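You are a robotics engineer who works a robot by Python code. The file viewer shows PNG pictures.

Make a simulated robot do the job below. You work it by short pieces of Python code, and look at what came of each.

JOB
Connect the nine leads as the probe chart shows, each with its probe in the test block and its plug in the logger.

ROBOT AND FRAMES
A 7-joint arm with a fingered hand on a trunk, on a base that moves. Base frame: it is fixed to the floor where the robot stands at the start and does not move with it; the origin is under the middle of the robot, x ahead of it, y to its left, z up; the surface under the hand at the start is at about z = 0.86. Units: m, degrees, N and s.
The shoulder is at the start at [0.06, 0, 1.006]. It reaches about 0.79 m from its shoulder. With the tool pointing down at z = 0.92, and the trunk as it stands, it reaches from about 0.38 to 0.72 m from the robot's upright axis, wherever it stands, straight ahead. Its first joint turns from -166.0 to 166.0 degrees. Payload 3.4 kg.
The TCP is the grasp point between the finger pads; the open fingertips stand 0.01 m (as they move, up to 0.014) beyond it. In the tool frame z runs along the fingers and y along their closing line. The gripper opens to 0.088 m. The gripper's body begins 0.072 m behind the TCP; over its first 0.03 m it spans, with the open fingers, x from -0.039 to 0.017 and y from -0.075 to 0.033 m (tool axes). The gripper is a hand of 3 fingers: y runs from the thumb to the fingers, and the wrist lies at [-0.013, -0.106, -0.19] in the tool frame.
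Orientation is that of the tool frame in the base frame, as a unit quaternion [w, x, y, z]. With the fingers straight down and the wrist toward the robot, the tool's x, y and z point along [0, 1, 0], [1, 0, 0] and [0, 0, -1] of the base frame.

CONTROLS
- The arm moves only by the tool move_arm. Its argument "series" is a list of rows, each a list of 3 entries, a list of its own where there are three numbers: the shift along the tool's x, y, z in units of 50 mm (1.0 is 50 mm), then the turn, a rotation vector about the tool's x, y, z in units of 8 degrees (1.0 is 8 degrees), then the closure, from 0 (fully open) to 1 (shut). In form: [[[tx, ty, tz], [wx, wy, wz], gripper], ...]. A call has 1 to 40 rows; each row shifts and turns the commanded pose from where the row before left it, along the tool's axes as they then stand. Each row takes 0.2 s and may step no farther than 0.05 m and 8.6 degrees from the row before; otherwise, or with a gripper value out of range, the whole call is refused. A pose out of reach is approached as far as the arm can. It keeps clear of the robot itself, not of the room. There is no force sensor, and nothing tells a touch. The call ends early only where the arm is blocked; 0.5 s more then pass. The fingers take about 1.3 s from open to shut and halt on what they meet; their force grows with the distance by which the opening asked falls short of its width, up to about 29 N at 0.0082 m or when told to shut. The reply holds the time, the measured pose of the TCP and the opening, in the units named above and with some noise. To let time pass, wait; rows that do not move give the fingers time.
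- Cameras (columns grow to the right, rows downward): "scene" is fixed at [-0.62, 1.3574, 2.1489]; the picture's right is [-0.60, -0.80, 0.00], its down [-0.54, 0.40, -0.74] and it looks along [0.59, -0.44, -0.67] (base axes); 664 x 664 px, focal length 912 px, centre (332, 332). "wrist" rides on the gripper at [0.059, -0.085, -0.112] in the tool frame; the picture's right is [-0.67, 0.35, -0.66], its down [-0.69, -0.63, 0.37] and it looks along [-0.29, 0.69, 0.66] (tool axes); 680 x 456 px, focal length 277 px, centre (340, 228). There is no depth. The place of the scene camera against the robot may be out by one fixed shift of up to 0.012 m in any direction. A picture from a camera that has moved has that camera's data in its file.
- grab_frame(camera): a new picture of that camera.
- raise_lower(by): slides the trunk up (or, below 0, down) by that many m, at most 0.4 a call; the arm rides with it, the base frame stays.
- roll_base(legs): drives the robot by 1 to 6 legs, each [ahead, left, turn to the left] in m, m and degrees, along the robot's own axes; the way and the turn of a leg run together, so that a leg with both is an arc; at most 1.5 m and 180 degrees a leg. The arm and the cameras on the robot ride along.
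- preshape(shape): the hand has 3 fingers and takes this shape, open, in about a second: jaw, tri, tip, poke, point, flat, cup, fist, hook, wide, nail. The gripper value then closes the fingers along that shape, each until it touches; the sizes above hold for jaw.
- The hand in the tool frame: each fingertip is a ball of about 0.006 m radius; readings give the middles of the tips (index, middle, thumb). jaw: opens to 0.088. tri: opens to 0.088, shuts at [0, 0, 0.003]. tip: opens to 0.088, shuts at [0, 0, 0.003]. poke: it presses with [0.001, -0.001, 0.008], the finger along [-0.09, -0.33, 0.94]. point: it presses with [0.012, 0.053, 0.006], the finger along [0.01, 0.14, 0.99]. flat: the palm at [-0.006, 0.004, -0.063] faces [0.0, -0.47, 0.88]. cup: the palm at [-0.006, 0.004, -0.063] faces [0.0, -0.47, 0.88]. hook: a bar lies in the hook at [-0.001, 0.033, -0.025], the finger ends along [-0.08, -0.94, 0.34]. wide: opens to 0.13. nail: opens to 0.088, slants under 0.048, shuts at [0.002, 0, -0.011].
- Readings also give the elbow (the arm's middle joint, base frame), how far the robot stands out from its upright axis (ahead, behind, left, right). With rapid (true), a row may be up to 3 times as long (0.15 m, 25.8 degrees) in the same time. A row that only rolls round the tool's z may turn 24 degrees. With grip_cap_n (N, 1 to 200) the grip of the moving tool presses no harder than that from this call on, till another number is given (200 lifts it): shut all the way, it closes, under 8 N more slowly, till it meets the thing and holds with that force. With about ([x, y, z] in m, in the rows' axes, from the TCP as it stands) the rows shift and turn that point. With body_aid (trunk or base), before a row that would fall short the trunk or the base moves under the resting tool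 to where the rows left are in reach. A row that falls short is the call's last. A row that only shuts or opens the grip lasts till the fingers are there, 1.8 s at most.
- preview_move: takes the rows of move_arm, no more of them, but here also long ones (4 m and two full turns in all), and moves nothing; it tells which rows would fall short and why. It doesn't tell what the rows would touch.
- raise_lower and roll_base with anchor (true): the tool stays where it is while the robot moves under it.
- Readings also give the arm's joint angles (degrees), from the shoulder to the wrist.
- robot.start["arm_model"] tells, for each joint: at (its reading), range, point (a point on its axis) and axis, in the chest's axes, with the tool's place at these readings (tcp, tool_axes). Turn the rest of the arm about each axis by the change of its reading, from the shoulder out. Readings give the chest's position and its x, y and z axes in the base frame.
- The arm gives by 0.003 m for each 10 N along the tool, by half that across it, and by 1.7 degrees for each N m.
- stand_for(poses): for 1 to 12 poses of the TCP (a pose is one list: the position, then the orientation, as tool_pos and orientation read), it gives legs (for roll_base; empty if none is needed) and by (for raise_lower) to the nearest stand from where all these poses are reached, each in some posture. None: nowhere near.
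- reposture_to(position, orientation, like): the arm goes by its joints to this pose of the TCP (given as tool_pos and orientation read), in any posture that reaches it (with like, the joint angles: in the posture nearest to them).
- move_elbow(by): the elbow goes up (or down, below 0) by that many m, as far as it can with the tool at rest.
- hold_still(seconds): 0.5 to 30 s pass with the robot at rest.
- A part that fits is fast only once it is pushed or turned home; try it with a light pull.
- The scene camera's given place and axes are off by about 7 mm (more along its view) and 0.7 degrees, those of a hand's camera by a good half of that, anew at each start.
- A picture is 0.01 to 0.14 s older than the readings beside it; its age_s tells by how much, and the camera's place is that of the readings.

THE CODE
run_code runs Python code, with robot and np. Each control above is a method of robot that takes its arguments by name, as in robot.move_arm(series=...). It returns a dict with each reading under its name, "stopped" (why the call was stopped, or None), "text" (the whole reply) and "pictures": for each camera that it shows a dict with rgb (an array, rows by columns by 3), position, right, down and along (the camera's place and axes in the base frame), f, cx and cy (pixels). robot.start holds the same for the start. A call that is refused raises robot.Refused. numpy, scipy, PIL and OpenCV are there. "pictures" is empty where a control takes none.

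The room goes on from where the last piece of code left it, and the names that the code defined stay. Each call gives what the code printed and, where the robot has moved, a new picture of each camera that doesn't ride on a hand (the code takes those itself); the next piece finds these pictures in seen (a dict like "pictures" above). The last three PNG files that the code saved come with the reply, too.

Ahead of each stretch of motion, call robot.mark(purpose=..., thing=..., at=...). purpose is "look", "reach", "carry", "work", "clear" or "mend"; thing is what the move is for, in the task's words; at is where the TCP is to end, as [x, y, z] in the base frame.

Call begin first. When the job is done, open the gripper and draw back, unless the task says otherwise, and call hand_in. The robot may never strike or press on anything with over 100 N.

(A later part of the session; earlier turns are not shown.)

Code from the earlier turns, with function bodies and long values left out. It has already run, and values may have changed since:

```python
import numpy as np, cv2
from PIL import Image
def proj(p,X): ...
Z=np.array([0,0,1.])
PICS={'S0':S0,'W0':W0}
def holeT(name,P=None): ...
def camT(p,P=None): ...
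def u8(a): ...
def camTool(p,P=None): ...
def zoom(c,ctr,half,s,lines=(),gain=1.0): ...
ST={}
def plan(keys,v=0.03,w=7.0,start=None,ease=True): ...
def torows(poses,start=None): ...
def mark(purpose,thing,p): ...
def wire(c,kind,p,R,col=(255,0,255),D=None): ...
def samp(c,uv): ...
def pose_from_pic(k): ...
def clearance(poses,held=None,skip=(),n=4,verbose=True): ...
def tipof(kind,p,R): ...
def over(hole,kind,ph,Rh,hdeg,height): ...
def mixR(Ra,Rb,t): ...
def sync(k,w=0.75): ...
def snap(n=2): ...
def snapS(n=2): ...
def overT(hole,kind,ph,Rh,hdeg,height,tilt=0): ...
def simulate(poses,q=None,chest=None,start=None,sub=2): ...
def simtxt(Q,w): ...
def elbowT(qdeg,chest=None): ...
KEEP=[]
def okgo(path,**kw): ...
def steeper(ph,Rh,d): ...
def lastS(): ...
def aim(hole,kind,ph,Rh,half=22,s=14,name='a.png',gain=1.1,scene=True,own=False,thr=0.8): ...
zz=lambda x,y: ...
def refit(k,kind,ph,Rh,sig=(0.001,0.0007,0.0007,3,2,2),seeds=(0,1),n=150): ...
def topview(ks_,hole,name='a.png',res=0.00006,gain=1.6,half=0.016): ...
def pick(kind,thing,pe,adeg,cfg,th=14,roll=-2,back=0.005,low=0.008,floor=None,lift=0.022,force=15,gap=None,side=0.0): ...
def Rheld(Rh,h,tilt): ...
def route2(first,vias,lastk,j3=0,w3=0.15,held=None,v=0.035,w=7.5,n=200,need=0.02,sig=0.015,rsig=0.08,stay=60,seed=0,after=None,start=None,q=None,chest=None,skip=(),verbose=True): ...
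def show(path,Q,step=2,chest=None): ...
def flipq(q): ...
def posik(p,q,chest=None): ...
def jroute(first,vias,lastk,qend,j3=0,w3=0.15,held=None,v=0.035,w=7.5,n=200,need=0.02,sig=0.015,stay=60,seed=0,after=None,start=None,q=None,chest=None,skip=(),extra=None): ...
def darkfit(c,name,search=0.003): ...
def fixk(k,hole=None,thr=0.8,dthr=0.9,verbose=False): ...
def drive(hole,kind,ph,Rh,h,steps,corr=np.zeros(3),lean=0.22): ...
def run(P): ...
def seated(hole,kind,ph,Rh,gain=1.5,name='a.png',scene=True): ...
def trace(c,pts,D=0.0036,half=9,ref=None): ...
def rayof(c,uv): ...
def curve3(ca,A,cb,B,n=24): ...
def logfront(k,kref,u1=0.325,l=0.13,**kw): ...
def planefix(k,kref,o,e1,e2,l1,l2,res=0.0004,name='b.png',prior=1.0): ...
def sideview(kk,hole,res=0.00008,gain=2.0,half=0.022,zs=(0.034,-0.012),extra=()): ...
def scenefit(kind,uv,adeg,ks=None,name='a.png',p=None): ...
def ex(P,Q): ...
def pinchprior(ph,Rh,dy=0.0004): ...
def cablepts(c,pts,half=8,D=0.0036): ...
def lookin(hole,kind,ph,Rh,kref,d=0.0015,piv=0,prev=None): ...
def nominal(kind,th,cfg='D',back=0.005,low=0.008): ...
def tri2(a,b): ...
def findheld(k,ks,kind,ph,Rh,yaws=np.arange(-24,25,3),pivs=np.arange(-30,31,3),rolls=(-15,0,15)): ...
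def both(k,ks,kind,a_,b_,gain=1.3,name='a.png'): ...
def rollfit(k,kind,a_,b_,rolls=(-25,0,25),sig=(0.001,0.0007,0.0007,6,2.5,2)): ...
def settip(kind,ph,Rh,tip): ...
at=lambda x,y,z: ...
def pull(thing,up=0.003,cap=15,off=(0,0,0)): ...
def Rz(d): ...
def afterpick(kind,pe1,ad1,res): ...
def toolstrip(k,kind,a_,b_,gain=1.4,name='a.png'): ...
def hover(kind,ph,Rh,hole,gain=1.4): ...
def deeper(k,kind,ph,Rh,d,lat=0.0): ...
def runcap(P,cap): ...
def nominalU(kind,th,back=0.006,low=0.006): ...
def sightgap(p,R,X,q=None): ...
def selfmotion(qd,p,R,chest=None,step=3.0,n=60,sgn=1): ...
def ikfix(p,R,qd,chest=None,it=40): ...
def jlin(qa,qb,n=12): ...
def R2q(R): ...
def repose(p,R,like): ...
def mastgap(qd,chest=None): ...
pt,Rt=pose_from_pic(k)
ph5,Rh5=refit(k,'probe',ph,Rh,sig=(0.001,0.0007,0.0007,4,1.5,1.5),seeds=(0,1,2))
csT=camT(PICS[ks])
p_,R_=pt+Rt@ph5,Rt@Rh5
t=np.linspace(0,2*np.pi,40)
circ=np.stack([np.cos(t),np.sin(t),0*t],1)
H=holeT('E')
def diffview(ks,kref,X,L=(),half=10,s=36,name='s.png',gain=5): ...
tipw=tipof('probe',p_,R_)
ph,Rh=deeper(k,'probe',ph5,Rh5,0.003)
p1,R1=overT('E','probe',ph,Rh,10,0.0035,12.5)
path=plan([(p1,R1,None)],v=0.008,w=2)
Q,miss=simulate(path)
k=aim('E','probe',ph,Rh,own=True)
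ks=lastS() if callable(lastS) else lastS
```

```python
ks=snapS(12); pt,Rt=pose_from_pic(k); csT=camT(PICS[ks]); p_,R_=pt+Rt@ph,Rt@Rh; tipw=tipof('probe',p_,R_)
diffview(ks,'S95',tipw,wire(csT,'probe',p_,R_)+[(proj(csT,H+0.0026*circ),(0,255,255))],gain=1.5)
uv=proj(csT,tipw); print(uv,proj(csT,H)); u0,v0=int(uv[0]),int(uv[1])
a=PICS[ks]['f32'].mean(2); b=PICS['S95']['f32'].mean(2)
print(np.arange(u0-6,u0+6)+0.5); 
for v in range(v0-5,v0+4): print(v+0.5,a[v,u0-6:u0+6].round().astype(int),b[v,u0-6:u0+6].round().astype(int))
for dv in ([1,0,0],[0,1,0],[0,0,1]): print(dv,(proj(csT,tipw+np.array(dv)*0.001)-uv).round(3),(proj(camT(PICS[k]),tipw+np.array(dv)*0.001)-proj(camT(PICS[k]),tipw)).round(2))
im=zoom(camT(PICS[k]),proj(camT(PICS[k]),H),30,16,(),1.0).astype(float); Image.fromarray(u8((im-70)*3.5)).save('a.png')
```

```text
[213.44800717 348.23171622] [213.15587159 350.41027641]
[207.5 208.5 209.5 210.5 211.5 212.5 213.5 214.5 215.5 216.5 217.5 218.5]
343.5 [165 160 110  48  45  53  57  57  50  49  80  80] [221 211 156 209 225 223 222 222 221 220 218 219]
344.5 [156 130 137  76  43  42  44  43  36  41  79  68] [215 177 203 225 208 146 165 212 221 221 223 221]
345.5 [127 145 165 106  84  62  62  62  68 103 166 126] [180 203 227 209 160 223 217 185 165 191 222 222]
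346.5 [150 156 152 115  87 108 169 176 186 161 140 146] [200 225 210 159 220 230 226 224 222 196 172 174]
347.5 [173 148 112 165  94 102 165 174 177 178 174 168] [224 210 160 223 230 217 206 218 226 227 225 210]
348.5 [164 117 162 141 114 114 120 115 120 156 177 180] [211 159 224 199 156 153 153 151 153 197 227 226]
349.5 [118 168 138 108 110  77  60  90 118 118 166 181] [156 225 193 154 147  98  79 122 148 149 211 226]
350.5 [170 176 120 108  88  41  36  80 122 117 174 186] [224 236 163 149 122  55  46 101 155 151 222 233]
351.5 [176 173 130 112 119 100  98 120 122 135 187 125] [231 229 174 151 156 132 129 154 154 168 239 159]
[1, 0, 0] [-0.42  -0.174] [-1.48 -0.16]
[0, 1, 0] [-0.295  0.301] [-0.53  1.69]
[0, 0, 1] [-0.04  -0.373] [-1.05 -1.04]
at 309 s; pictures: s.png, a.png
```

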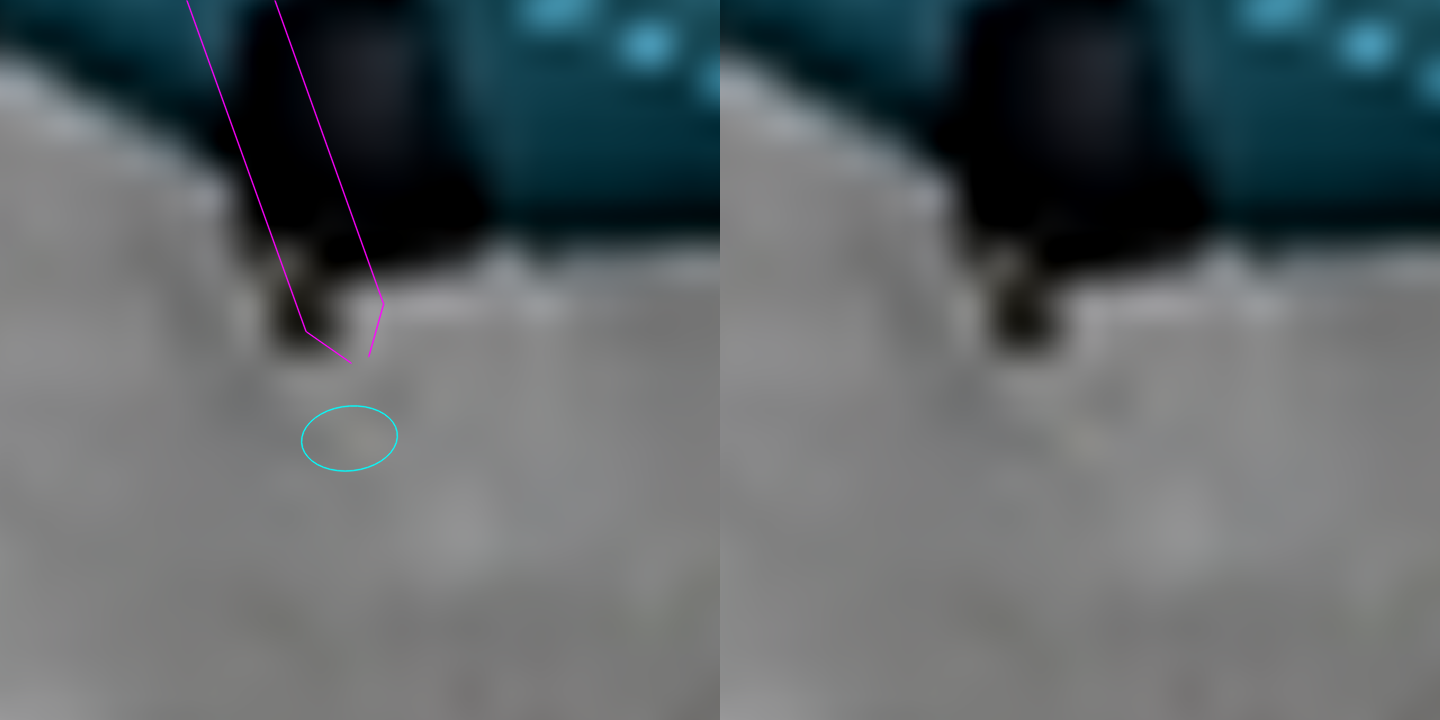

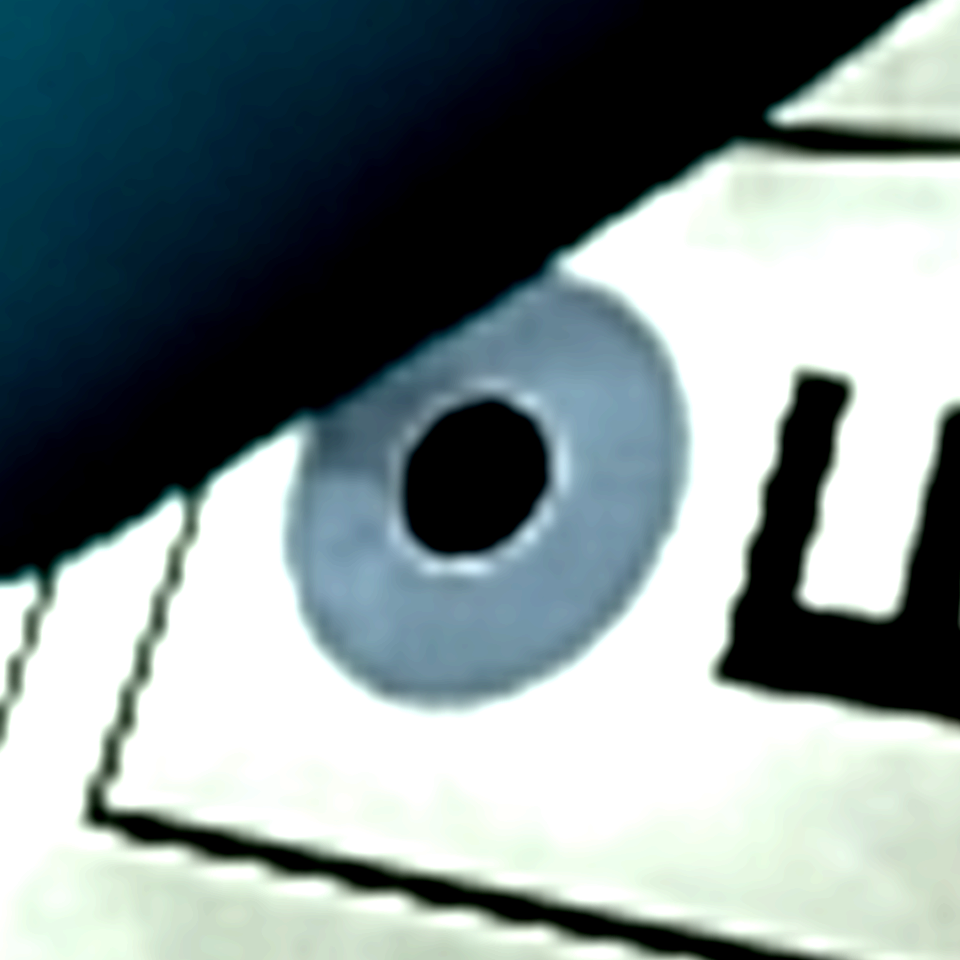

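```python
k2=snap(12); c=camTool(PICS[k2]); res=0.00004; x0=-0.019
def rawstrip(c,p,R,xs,ys):
    v=p-c['position']; s_=np.cross(v,R[:,0]); s_/=np.linalg.norm(s_)
    return samp(c,proj(c,p+xs[None,:,None]*R[:,0]+ys[:,None,None]*s_))
xs=np.arange(-0.018,0.016,0.0005); ys=np.arange(-0.009,0.009,0.00005); S_=rawstrip(c,ph,Rh,xs,ys)
Image.fromarray(u8(1.5*rawstrip(c,ph,Rh,np.arange(-0.018,0.016,0.000025),np.arange(-0.009,0.009,0.000025)))).save('a.png')
g_=S_[...,1]; red=S_[...,0]-0.5*(S_[...,1]+S_[...,2])
def peak(pr,lo,hi,sg):
    d=sg*np.gradient(ndi.gaussian_filter1d(pr,3)); m=(ys>lo)&(ys<hi); i=np.nonzero(m)[0][d[m].argmax()]; w=np.clip(d[i-10:i+11]-0.4*d[i],0,None); return (w@ys[i-10:i+11])/w.sum()*1e3,d[i]
import scipy.ndimage as ndi
for j,x in enumerate(xs):
    print(round(x*1e3,1),[tuple(np.round(peak(*a_),2).tolist()) for a_ in [(g_[:,j],-0.008,-0.005,-1),(S_[:,j,0],-0.002,0.002,1),(g_[:,j],0.005,0.008,1)]])
```

```text
-18.0 [(-5.14, 0.13), (-2.09, 1.29), (6.33, 0.05)]
-17.5 [(-5.25, 0.15), (-2.13, 1.4), (6.47, 0.07)]
-17.0 [(-5.64, 0.16), (-2.15, 0.95), (7.23, 0.15)]
-16.5 [(-6.0, 0.14), (-2.1, 1.29), (6.72, 0.07)]
-16.0 [(-7.57, 0.19), (-1.75, 0.63), (5.41, 0.12)]
-15.5 [(-5.26, 0.33), (-2.07, 0.88), (6.37, 0.13)]
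-15.0 [(-6.52, 1.06), (-1.51, 0.89), (5.33, 0.4)]
-14.5 [(-7.78, 1.37), (-1.67, 0.89), (6.7, 1.6)]
-14.0 [(-7.99, 0.65), (-1.55, 1.0), (6.68, 3.55)]
-13.5 [(-7.6, 0.4), (-0.28, 1.05), (6.64, 4.18)]
-13.0 [(-5.87, 0.49), (-0.74, 1.2), (6.66, 4.73)]
-12.5 [(-8.02, 1.35), (-0.7, 1.2), (6.67, 5.13)]
-12.0 [(-8.12, 2.45), (-0.61, 1.04), (6.68, 5.47)]
-11.5 [(-6.45, 2.69), (-0.66, 0.87), (6.78, 4.66)]
-11.0 [(-6.71, 4.36), (-0.7, 0.59), (6.24, 3.65)]
-10.5 [(-6.68, 5.11), (-0.53, 0.44), (7.69, 4.09)]
-10.0 [(-6.67, 5.61), (-0.44, 0.51), (8.13, 4.78)]
-9.5 [(-6.66, 5.74), (-0.36, 0.29), (4.96, 2.11)]
-9.0 [(-6.66, 5.6), (-2.14, 0.08), (4.96, 2.71)]
-8.5 [(-6.63, 5.51), (-1.73, 0.26), (4.88, 1.17)]
-8.0 [(-6.62, 5.66), (2.24, 1.64), (4.94, 0.65)]
-7.5 [(-6.65, 5.47), (1.89, 2.59), (4.89, 0.44)]
-7.0 [(-6.63, 5.48), (1.39, 2.51), (4.95, 0.2)]
-6.5 [(-6.61, 5.02), (1.02, 2.73), (5.06, 0.17)]
-6.0 [(-6.59, 5.14), (0.61, 3.14), (6.52, 0.2)]
-5.5 [(-6.63, 5.02), (0.45, 3.82), (6.02, 0.18)]
-5.0 [(-6.63, 4.36), (0.32, 4.08), (8.08, 0.56)]
-4.5 [(-6.64, 3.64), (0.15, 3.81), (7.74, 0.31)]
-4.0 [(-6.65, 2.83), (-0.03, 2.87), (7.27, 0.48)]
-3.5 [(-7.76, 2.27), (-0.03, 2.23), (7.08, 0.53)]
-3.0 [(-7.8, 2.37), (-0.13, 1.81), (6.64, 0.6)]
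-2.5 [(-7.97, 2.14), (-0.13, 1.71), (6.32, 0.78)]
-2.0 [(-8.13, 1.35), (-0.16, 1.87), (6.08, 0.83)]
-1.5 [(-6.41, 3.03), (-0.05, 1.73), (5.75, 0.88)]
-1.0 [(-6.51, 3.95), (0.08, 1.7), (5.72, 0.68)]
-0.5 [(-6.53, 4.34), (0.09, 1.83), (5.57, 0.88)]
0.0 [(-6.53, 5.31), (0.27, 1.38), (5.36, 0.96)]
0.5 [(-6.52, 5.18), (0.42, 1.33), (5.29, 0.68)]
1.0 [(-6.44, 5.49), (0.57, 1.12), (8.23, 0.59)]
1.5 [(-6.43, 5.63), (0.9, 1.44), (8.15, 0.63)]
2.0 [(-6.49, 5.67), (1.23, 1.26), (8.07, 0.85)]
2.5 [(-6.5, 5.59), (1.65, 1.02), (7.87, 1.2)]
3.0 [(-6.43, 5.57), (2.06, 1.09), (7.86, 1.03)]
3.5 [(-6.42, 6.15), (2.3, 0.38), (7.81, 0.75)]
4.0 [(-6.41, 5.83), (-1.52, 0.22), (7.93, 0.58)]
4.5 [(-6.46, 5.38), (-1.65, 0.23), (7.88, 0.7)]
5.0 [(-6.44, 5.43), (-1.67, 0.26), (5.6, 1.52)]
5.5 [(-6.42, 6.5), (-1.4, 0.37), (5.84, 2.26)]
6.0 [(-6.42, 6.67), (-1.47, 0.58), (6.43, 3.15)]
6.5 [(-6.36, 6.11), (-1.47, 0.32), (6.64, 4.46)]
7.0 [(-6.33, 6.43), (-1.72, 0.23), (6.9, 5.45)]
7.5 [(-6.33, 6.13), (-1.56, 0.27), (6.49, 5.58)]
8.0 [(-6.4, 5.81), (-1.56, 0.36), (6.49, 5.58)]
8.5 [(-6.35, 5.79), (-1.47, 0.39), (6.5, 5.36)]
9.0 [(-6.3, 6.14), (-1.59, 0.28), (6.55, 5.57)]
9.5 [(-6.32, 5.64), (-1.67, 0.2), (6.59, 5.86)]
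10.0 [(-6.29, 5.64), (-2.21, 0.17), (6.54, 5.34)]
10.5 [(-6.31, 5.71), (-1.49, 0.25), (6.57, 5.39)]
11.0 [(-6.36, 6.2), (-1.53, 0.33), (6.63, 5.5)]
11.5 [(-6.31, 5.81), (-1.55, 0.36), (6.64, 5.11)]
12.0 [(-6.24, 4.95), (-1.3, 0.43), (6.69, 5.32)]
12.5 [(-6.3, 2.33), (0.0, 0.31), (6.58, 4.46)]
13.0 [(-5.51, 0.38), (-1.38, 0.29), (6.53, 5.35)]
13.5 [(-7.57, 0.09), (-1.28, 0.52), (6.5, 6.43)]
14.0 [(-5.53, 0.06), (0.07, 0.79), (6.55, 7.13)]
14.5 [(-5.3, 0.02), (0.5, 0.54), (6.58, 6.42)]
15.0 [(-6.39, 0.02), (2.0, 0.22), (6.67, 3.74)]
15.5 [(-6.3, 0.03), (1.69, 0.1), (6.69, 1.16)]
at 309 s; pictures: a.png
```

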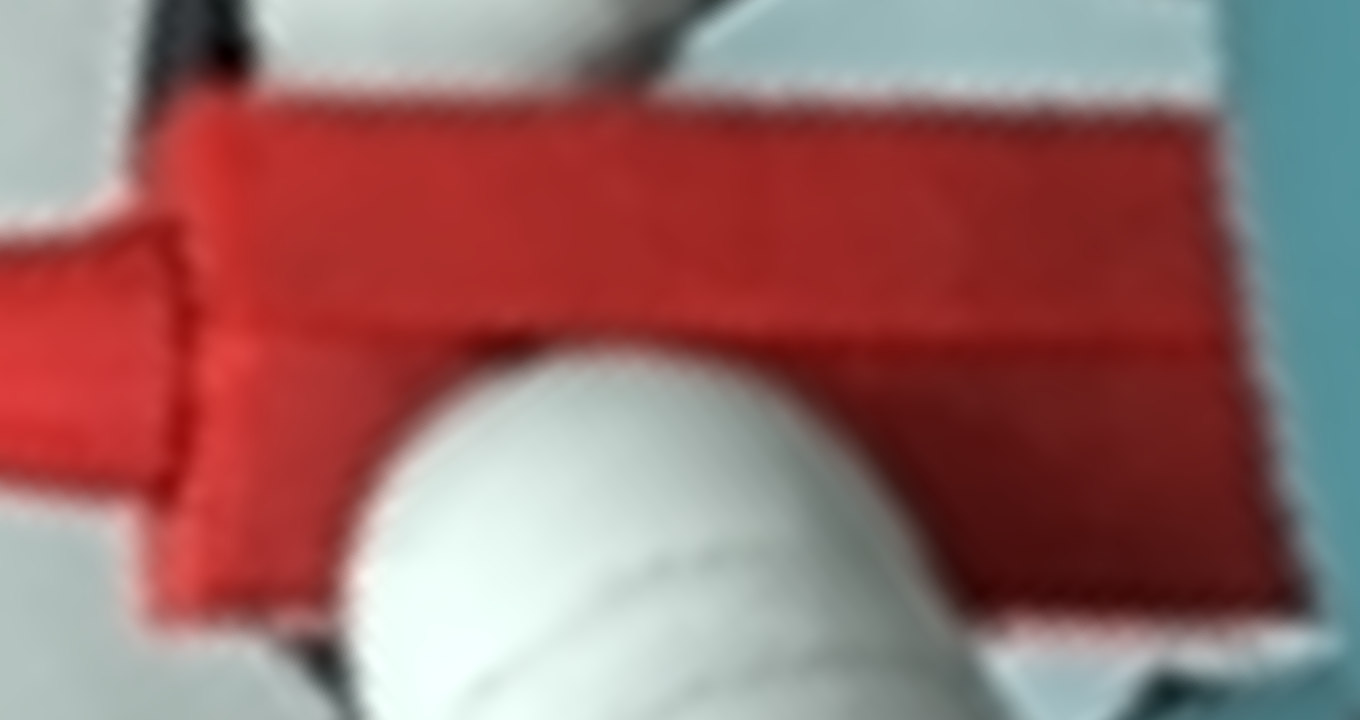

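```python
ims=[]
for kk in ['W122','W123','W124','W125','W126',k2]:
    c=camTool(PICS[kk]); S_=rawstrip(c,ph,Rh,xs,ys); g_=S_[...,1]; A=[];B=[]
    for j,x in enumerate(xs):
        a,da=peak(g_[:,j],-0.0075,-0.005,-1); b,db=peak(g_[:,j],0.005,0.0075,1)
        if da>4 and x<0.0118 and x>-0.012: A.append((x*1e3,a))
        if db>4 and (x<-0.012 or 0.0074<x<0.0125) and x>-0.0139: B.append((x*1e3,b))
    A=np.array(A);B=np.array(B); fa=np.polyfit(*A.T,1) if len(A)>3 else [0,0]; fb=np.polyfit(*B.T,1) if len(B)>3 else [0,0]
    print(kk,len(A),len(B),np.round(fa,4),np.round(fb,4),'mean slope deg',round(np.degrees((fa[0]+fb[0])/2),2),'deeper deg',round(np.degrees((fa[0]-fb[0])/13.1*135),1))
    ims.append(np.hstack([u8(1.5*rawstrip(c,ph,Rh,np.arange(-0.02,0.016,0.00005),np.arange(-0.008,0.008,0.00005))),u8(1.3*rawstrip(c,ph,Rh,np.arange(0.05,0.064,0.00005),np.arange(-0.008,0.008,0.00005)))]))
Image.fromarray(np.vstack([ims[i] for i in (0,1,3,5)])).save('a.png')
```

```text
code247:10: RuntimeWarning: invalid value encountered in scalar divide
  d=sg*np.gradient(ndi.gaussian_filter1d(pr,3)); m=(ys>lo)&(ys<hi); i=np.nonzero(m)[0][d[m].argmax()]; w=np.clip(d[i-10:i+11]-0.4*d[i],0,None); return (w@ys[i-10:i+11])/w.sum()*1e3,d[i]
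W122 30 13 [ 0.0314 -6.1104] [0.026  6.8804] mean slope deg 1.64 deeper deg 3.2
W123 38 13 [ 0.0289 -6.4123] [-0.0128  6.9988] mean slope deg 0.46 deeper deg 24.7
W124 38 13 [ 0.0291 -6.4146] [-0.0126  6.999 ] mean slope deg 0.47 deeper deg 24.6
W125 32 13 [ 0.0159 -6.5111] [-0.0017  6.5948] mean slope deg 0.41 deeper deg 10.4
W126 38 13 [ 0.0178 -6.5029] [-0.0031  6.607 ] mean slope deg 0.42 deeper deg 12.3
W127 38 13 [ 0.0179 -6.5026] [-0.0031  6.605 ] mean slope deg 0.42 deeper deg 12.4
at 309 s; pictures: a.png
```

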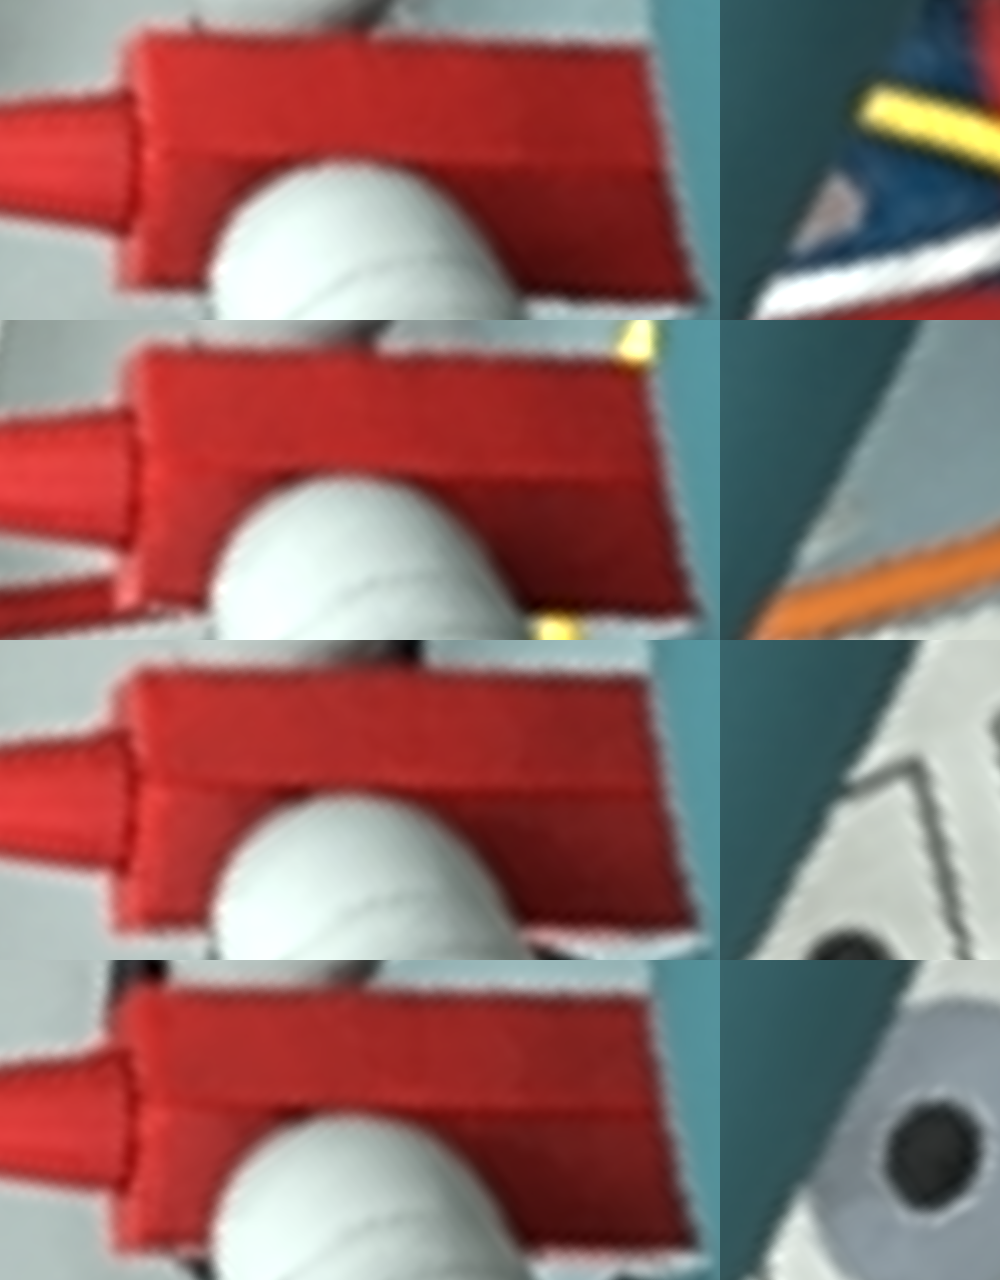

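```python
pt,Rt=pose_from_pic(k); tipw=pt+Rt@tipof('probe',ph,Rh)+np.array([0.0039,-0.0022,-0.002])
ph_=ph+Rt.T@np.array([0.0012,-0.0007,-0.001]); ph,Rh=settip('probe',ph_,Rh,Rt.T@(tipw-pt)); print((ph*1e3).round(1),Rh[:,0].round(3),'world axis',(Rt@Rh[:,0]).round(3),'tip-hole',((pt+Rt@tipof('probe',ph,Rh)-H)*1e3).round(1))
mv=H+[0.0005,0,0.002]-(pt+Rt@tipof('probe',ph,Rh)); print(mv*1e3)
p1=ST['p']+mv; mark('carry','red probe',p1); run([(p1,ST['R'],1.0)])
kprev=k; k=aim('E','probe',ph,Rh,own=True); ks=snapS(12); pt,Rt=pose_from_pic(k); csT=camT(PICS[ks]); p_,R_=pt+Rt@ph,Rt@Rh; tipw=tipof('probe',p_,R_)
diffview(ks,'S95',tipw,wire(csT,'probe',p_,R_)+[(proj(csT,H+0.0026*circ),(0,255,255))],gain=1.5)
uv=proj(csT,tipw); print(uv,proj(csT,H)); u0,v0=213,349
a=PICS[ks]['f32'].mean(2); b=PICS['S95']['f32'].mean(2)
print(np.arange(u0-6,u0+6)+0.5); 
for v in range(v0-5,v0+4): print(v+0.5,a[v,u0-6:u0+6].round().astype(int),(0.78*b[v,u0-6:u0+6]).round().astype(int))
```

```text
[-3.2 -1.8 -9. ] [-0.985  0.02  -0.172] world axis [-0.17  -0.06  -0.984] tip-hole [ 3.4 -3.1  3.9]
[-2.9030725   3.06257598 -1.92626603]
lag [-0.7 -2.   1.5] [ 0.12  0.06 -0.01] t 309.3 stopped None tcpT [0.8481 0.4802 0.9903] gap 0.0081 q [94.9, -82.1, 79.1, 94.2, 21.7, 19.5, 147.5] baseT [0.222 0.319] 0.3 chest z 0.8775
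[[0.0031, 0.0097, -0.0098], [-0.0078, -0.0009, -0.0485], [0.0033, -0.0116, -0.012]]
W128 rings ['A', 'D', '9'] pic-cmd [ 0.3 -1.4  1.6] meas-cmd [-0.7 -2.   1.5] tip - hole [ 1.3 -0.4  1.8]
[212.64702601 349.4065609 ] [213.15587159 350.41027641]
[207.5 208.5 209.5 210.5 211.5 212.5 213.5 214.5 215.5 216.5 217.5 218.5]
344.5 [175 119 105  46  47  58  65  67  60  52  89  90] [168 138 159 175 162 114 129 165 172 172 174 173]
345.5 [142 156 172  83  39  49  55  58  53  44  71  78] [140 158 177 163 125 174 169 144 128 149 173 174]
346.5 [154 168 151 124  57  40  44  46  42  39  58  74] [156 175 163 124 172 179 176 175 173 153 134 136]
347.5 [178 153 112 147  99  60  55  49  52  98 146 161] [175 164 124 174 180 170 161 170 176 177 176 164]
348.5 [172 112 160 143 104  90 127 121 125 156 177 178] [164 124 174 155 122 119 119 118 120 154 177 176]
349.5 [123 165 132 105  99  81  76  98 116 118 164 174] [121 175 150 120 115  76  61  95 116 116 165 177]
350.5 [181 187 122 113  86  50  37  75 114 115 171 180] [175 184 127 116  95  43  36  79 121 118 173 182]
351.5 [183 178 131 114 112  94  92 113 121 132 187 122] [180 179 135 118 122 103 101 120 120 131 187 124]
352.5 [178 178 176 139 113 114 117 121 144 190 135  89] [177 180 178 138 121 120 122 123 141 186 135  90]
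at 309 s; pictures: scene, a.png, strip.png, s.png
```

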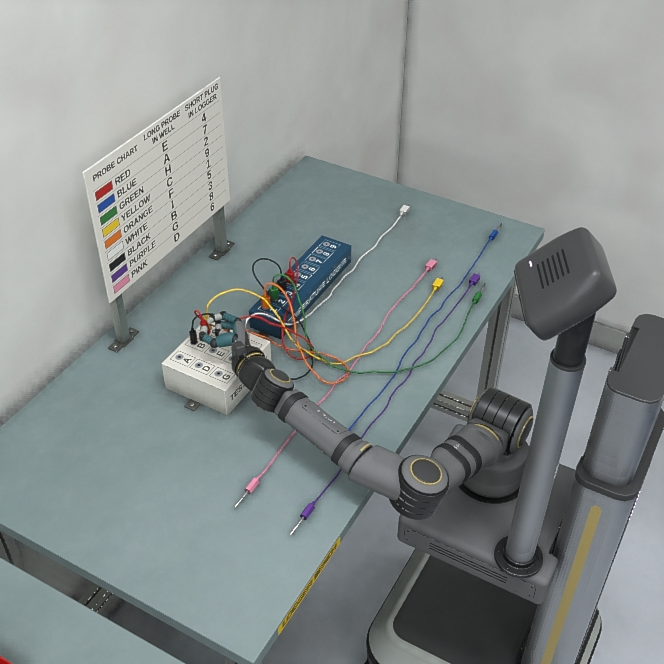

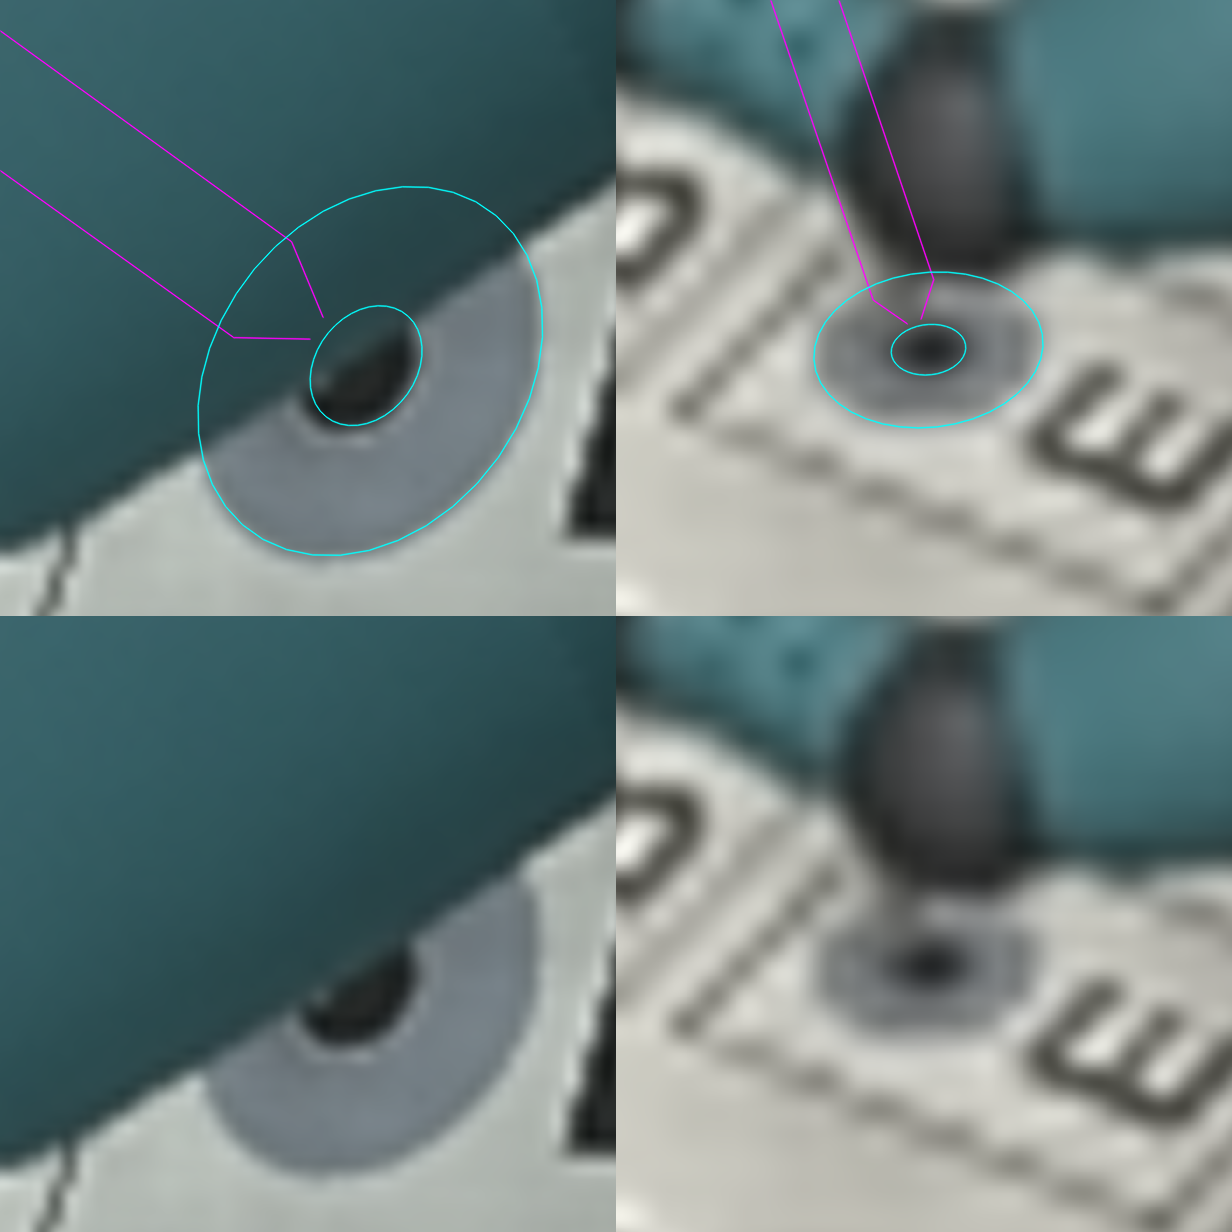

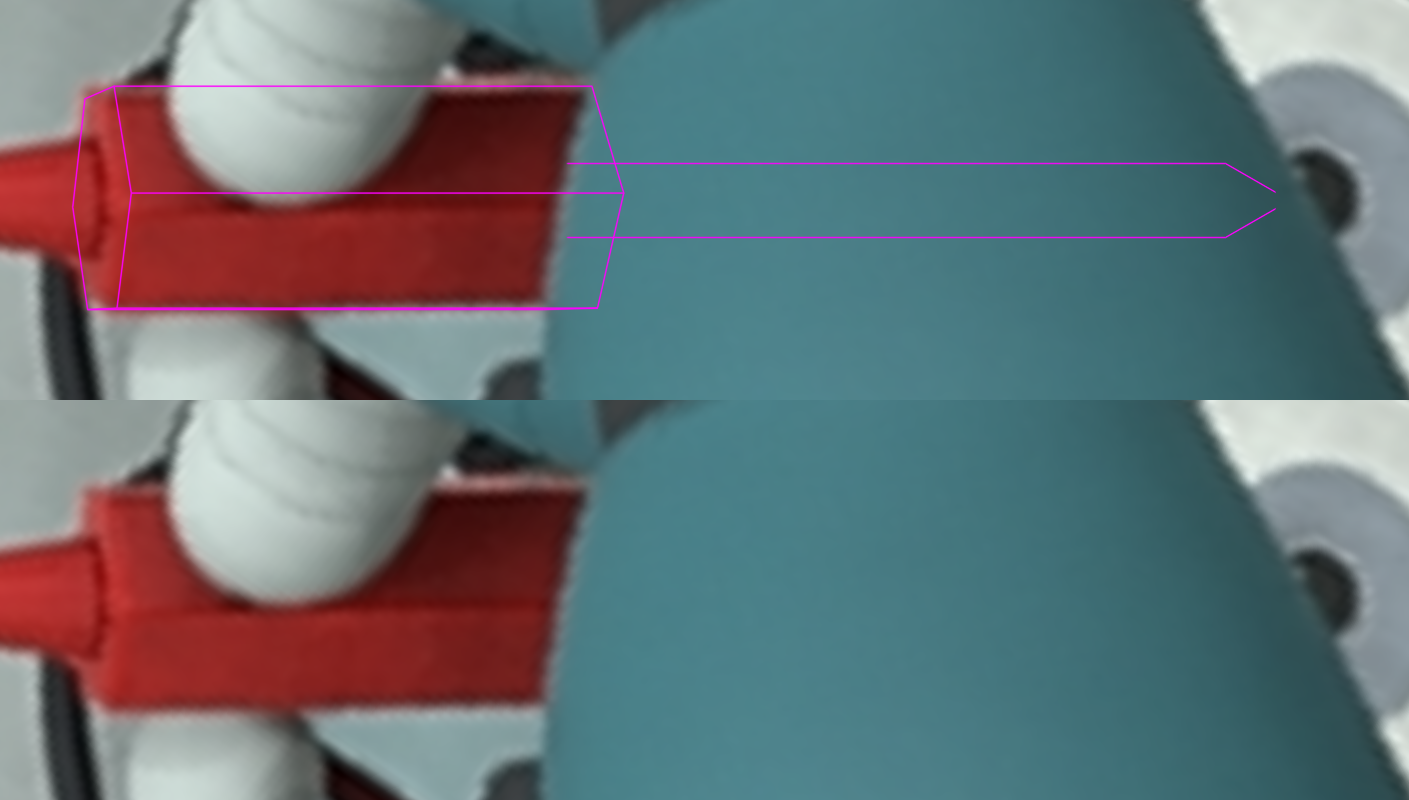

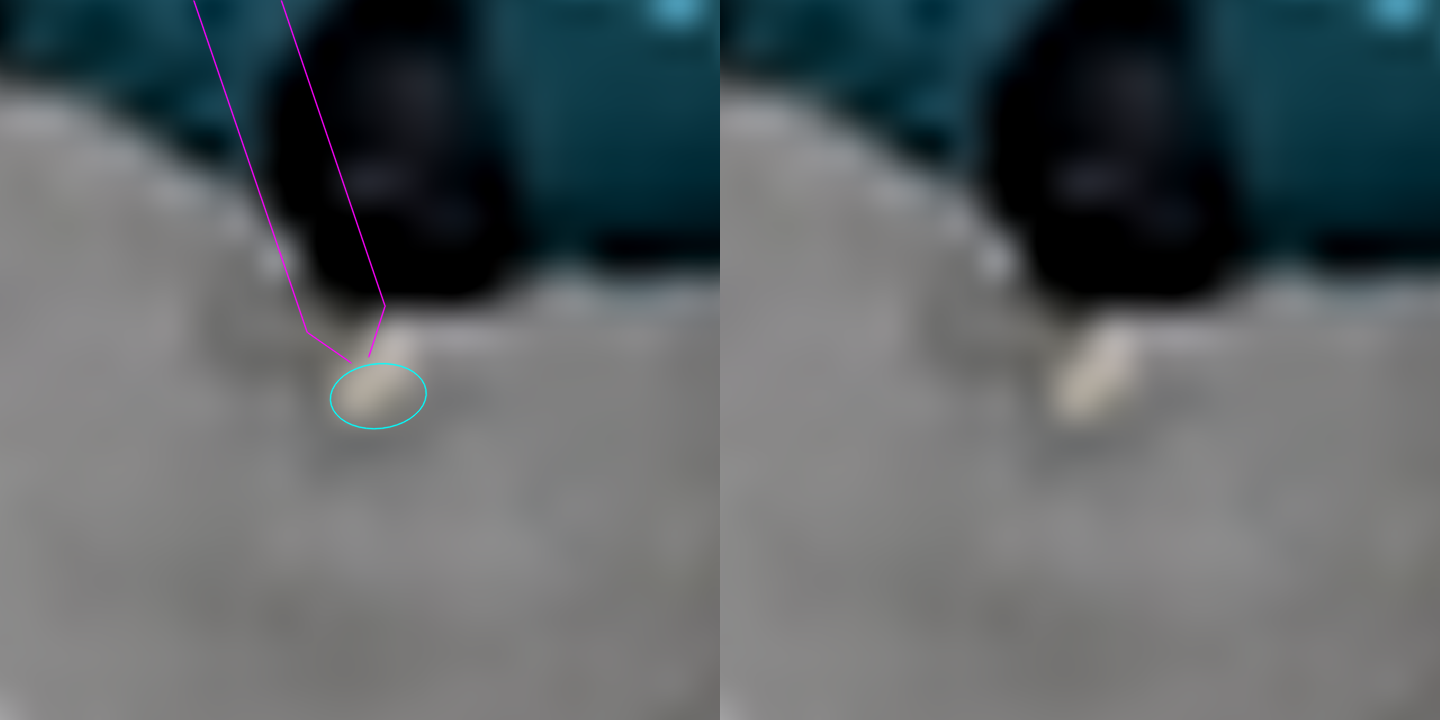

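```python
p0_=ST['p'].copy(); mv=np.array([-0.0020,-0.0003,-0.0075])
mark('work','red probe into well E',p0_+mv); run([(p0_+mv*0.45,ST['R'],1.0),(p0_+mv,ST['R'],1.0)])
k=aim('E','probe',ph,Rh); ks=snapS(12)
```

```text
lag [-0.6 -1.9  2.5] [0.1  0.09 0.01] t 310.3 stopped None tcpT [0.8453 0.4795 0.9836] gap 0.0073 q [94.3, -83.0, 79.4, 95.2, 22.0, 19.1, 148.0] baseT [0.222 0.319] 0.3 chest z 0.8775
[[0.0031, 0.0097, -0.0098], [-0.0078, -0.0009, -0.0485], [0.0024, -0.0113, -0.0114]]
W129 rings ['A', 'D'] pic-cmd [-0.1 -1.1  2.7] meas-cmd [-0.6 -1.9  2.5] tip - hole [-1.1 -0.5 -4.7]
at 310 s; pictures: scene, a.png, strip.png
```

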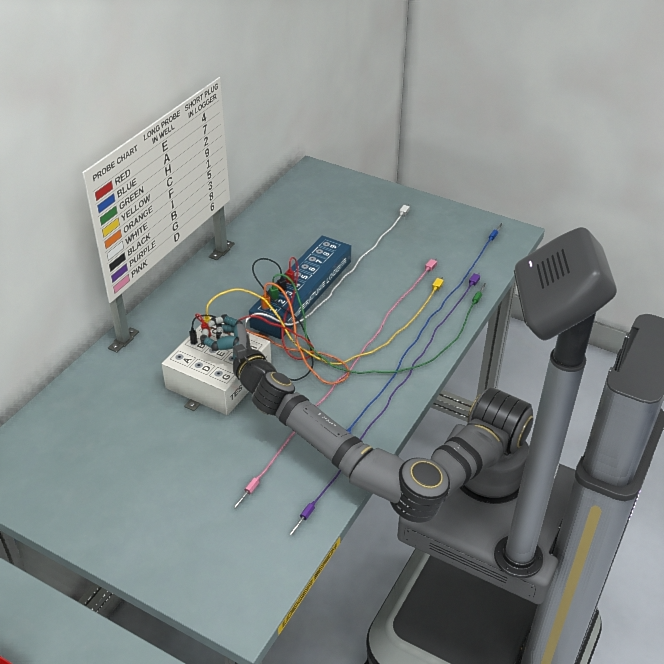

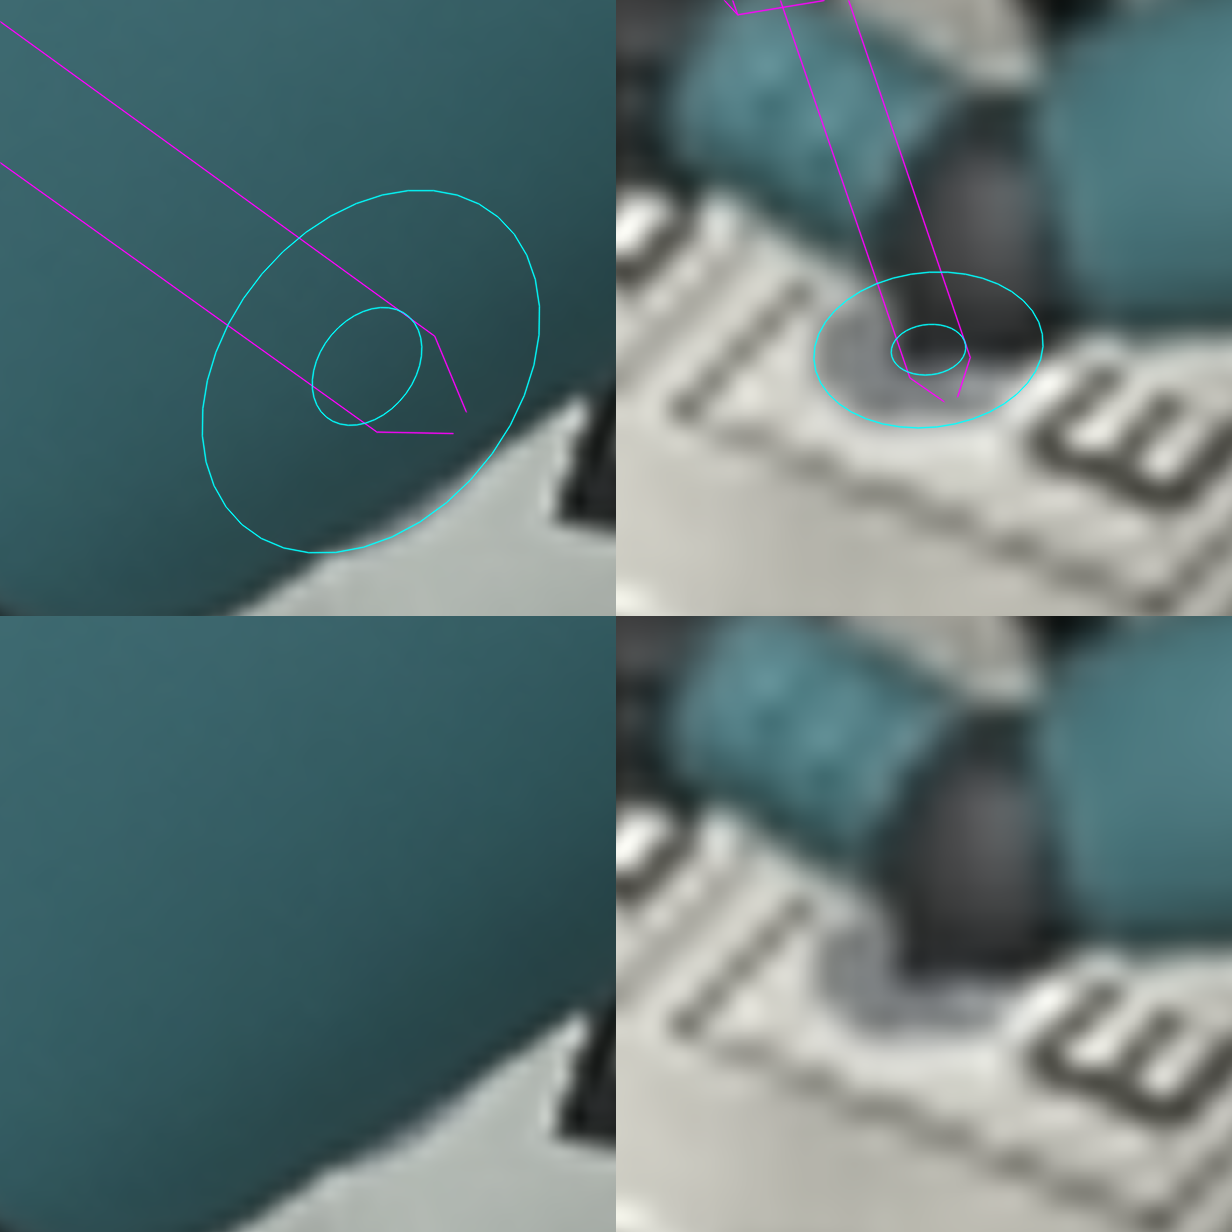

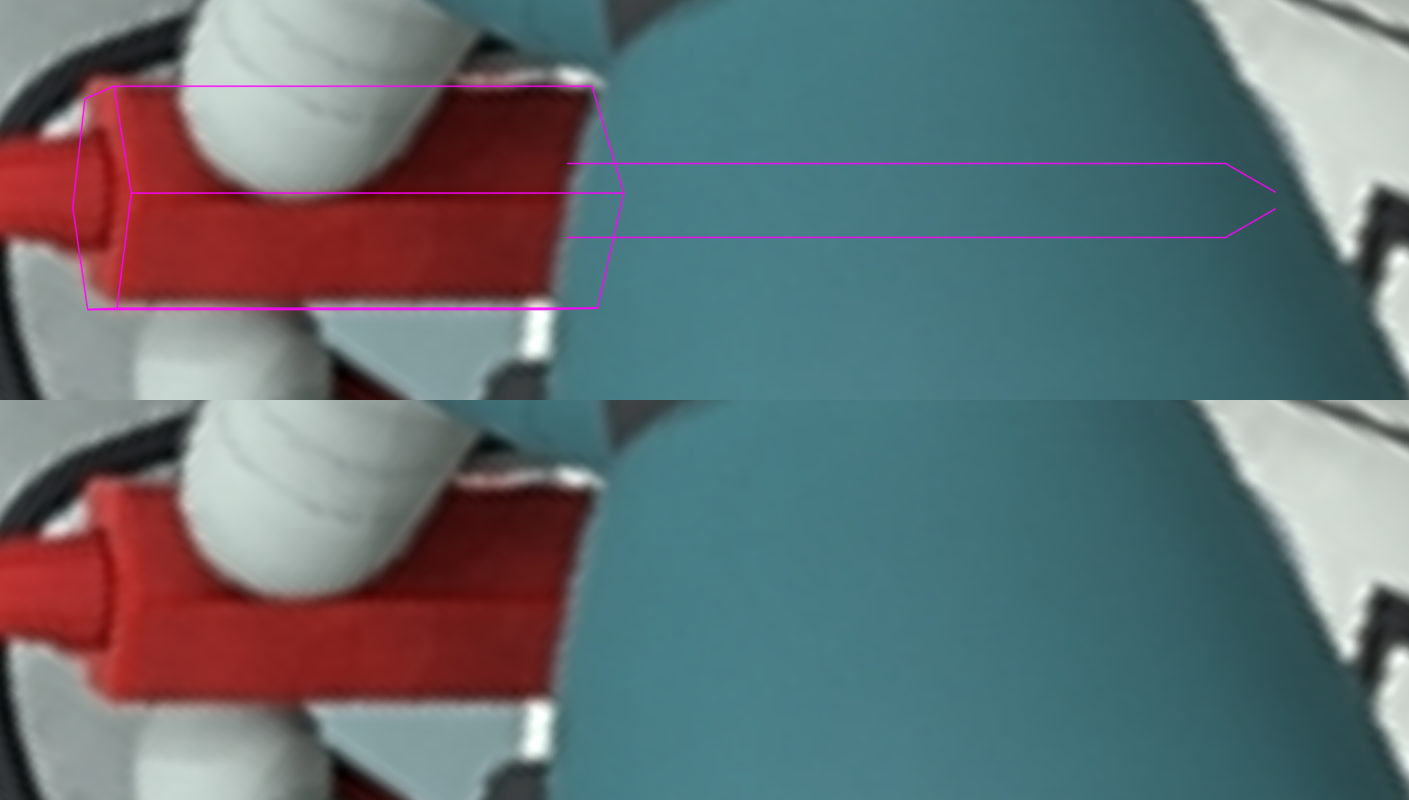

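```python
pt,Rt=pose_from_pic(k); ph,Rh=refit(k,'probe',ph,Rh,sig=(0.0006,0.0004,0.0004,4,0.5,0.5),seeds=(0,1))
ph,Rh=settip('probe',ph,Rh,Rt.T@(H+(Rt@Rh[:,0])*0.0047-pt)); print((ph*1e3).round(1),Rh[:,0].round(3),(Rt@Rh[:,0]).round(3))
corr=np.array([0.0001,0.0012,-0.0018]); th0=np.degrees(np.arcsin(Rh[2,0]))
def at(d,th,h_,hole='E',e=0.0):
    p,R=over(hole,'probe',*steeper(ph,Rh,th-th0),h_,-d); return (p+corr-Z*e,R,1.0)
a1=at(0.0065,4,9.5); P1=[(ST['p']+(a1[0]-ST['p'])*t,mixR(ST['R'],a1[1],t),1.0) for t in (0.3,0.68,1.0)]+[at(0.010,8,8.5),at(0.014,11,7.5)]
P2=[at(0.019,14.5,6),at(0.025,18,4.5),at(0.031,21.5,3),at(0.037,24.5,1.5),at(0.0425,27,0.5),at(0.0425,27,0.5,e=0.0036),at(0.0425,27,0.5,e=0.0065)]
Q,miss=simulate(P1+P2); show(P1+P2,Q,1); skipc=[b[0] for b in KEEP]
for P_ in (P1,P2[:3],P2[3:5]): clearance(P_[-1:],None,skip=skipc,n=5)
print(robot.preview_move(series=torows(P1+P2))['text'][:200])
```

```text
in hand [-2.5 -2.1 -8.6] [-0.986  0.015 -0.168] tip [-58.2  -1.2 -18.1] 80
  in hand [-2.5 -2.1 -8.6] [-0.985  0.017 -0.171] tip [-58.2  -1.1 -18.3] 77
[-2.5 -2.1 -8.6] [-0.985  0.021 -0.171] [-0.169 -0.062 -0.984]
[0.844 0.482 0.981] h 10 dip 1 [ 94. -83.  80.  95.  22.  20. 148.] [0.33 0.57 0.92]
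[0.84 0.48 0.98] h 10 dip 3 [ 93. -81.  80.  96.  21.  20. 146.] [0.33 0.57 0.92]
[0.837 0.479 0.979] h 9 dip 4 [ 92. -80.  81.  97.  21.  21. 145.] [0.32 0.57 0.93]
[0.836 0.479 0.975] h 8 dip 8 [ 92. -77.  81.  95.  19.  24. 142.] [0.32 0.57 0.94]
[0.836 0.479 0.97 ] h 7 dip 11 [ 92. -75.  82.  94.  18.  27. 140.] [0.33 0.57 0.95]
[0.836 0.479 0.965] h 6 dip 14 [ 93. -74.  83.  92.  17.  31. 138.] [0.33 0.57 0.96]
[0.835 0.478 0.958] h 5 dip 18 [ 94. -72.  84.  89.  17.  35. 136.] [0.33 0.56 0.96]
[0.835 0.478 0.952] h 3 dip 21 [ 95. -71.  85.  87.  16.  39. 134.] [0.34 0.56 0.97]
[0.835 0.478 0.945] h 2 dip 24 [ 97. -70.  86.  84.  16.  43. 133.] [0.34 0.56 0.97]
[0.834 0.478 0.939] h 0 dip 27 [ 98. -70.  87.  82.  15.  45. 132.] [0.35 0.56 0.97]
[0.834 0.478 0.936] h 0 dip 27 [ 98. -70.  87.  83.  15.  45. 132.] [0.35 0.56 0.97]
[0.834 0.478 0.933] h 0 dip 27 [ 98. -70.  88.  83.  16.  45. 132.] [0.35 0.56 0.97]
clear: tail I 1mm mmcp@0, in I 3mm mmcp@0, tail F 9mm ipip@0, in F 15mm ipip@0, block 24mm heel@0
clear: in I 0mm mmcp@0, tail I 4mm mmcp@0, in F 6mm ipip@0, tail F 9mm ipip@0, block 16mm mpip@0
clear: in I 2mm mmcp@0, in F 4mm ipip@0, tail I 6mm mmcp@0, block 7mm mpip@0, tail F 10mm ipip@0
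every row is in reach
fingertips at the last pose, as now bent (base frame): [[0.562, 0.764, 0.941], [0.523, 0.756, 0.95], [0.553, 0.782, 0.941]]
at 310 s; pictures: scene
```

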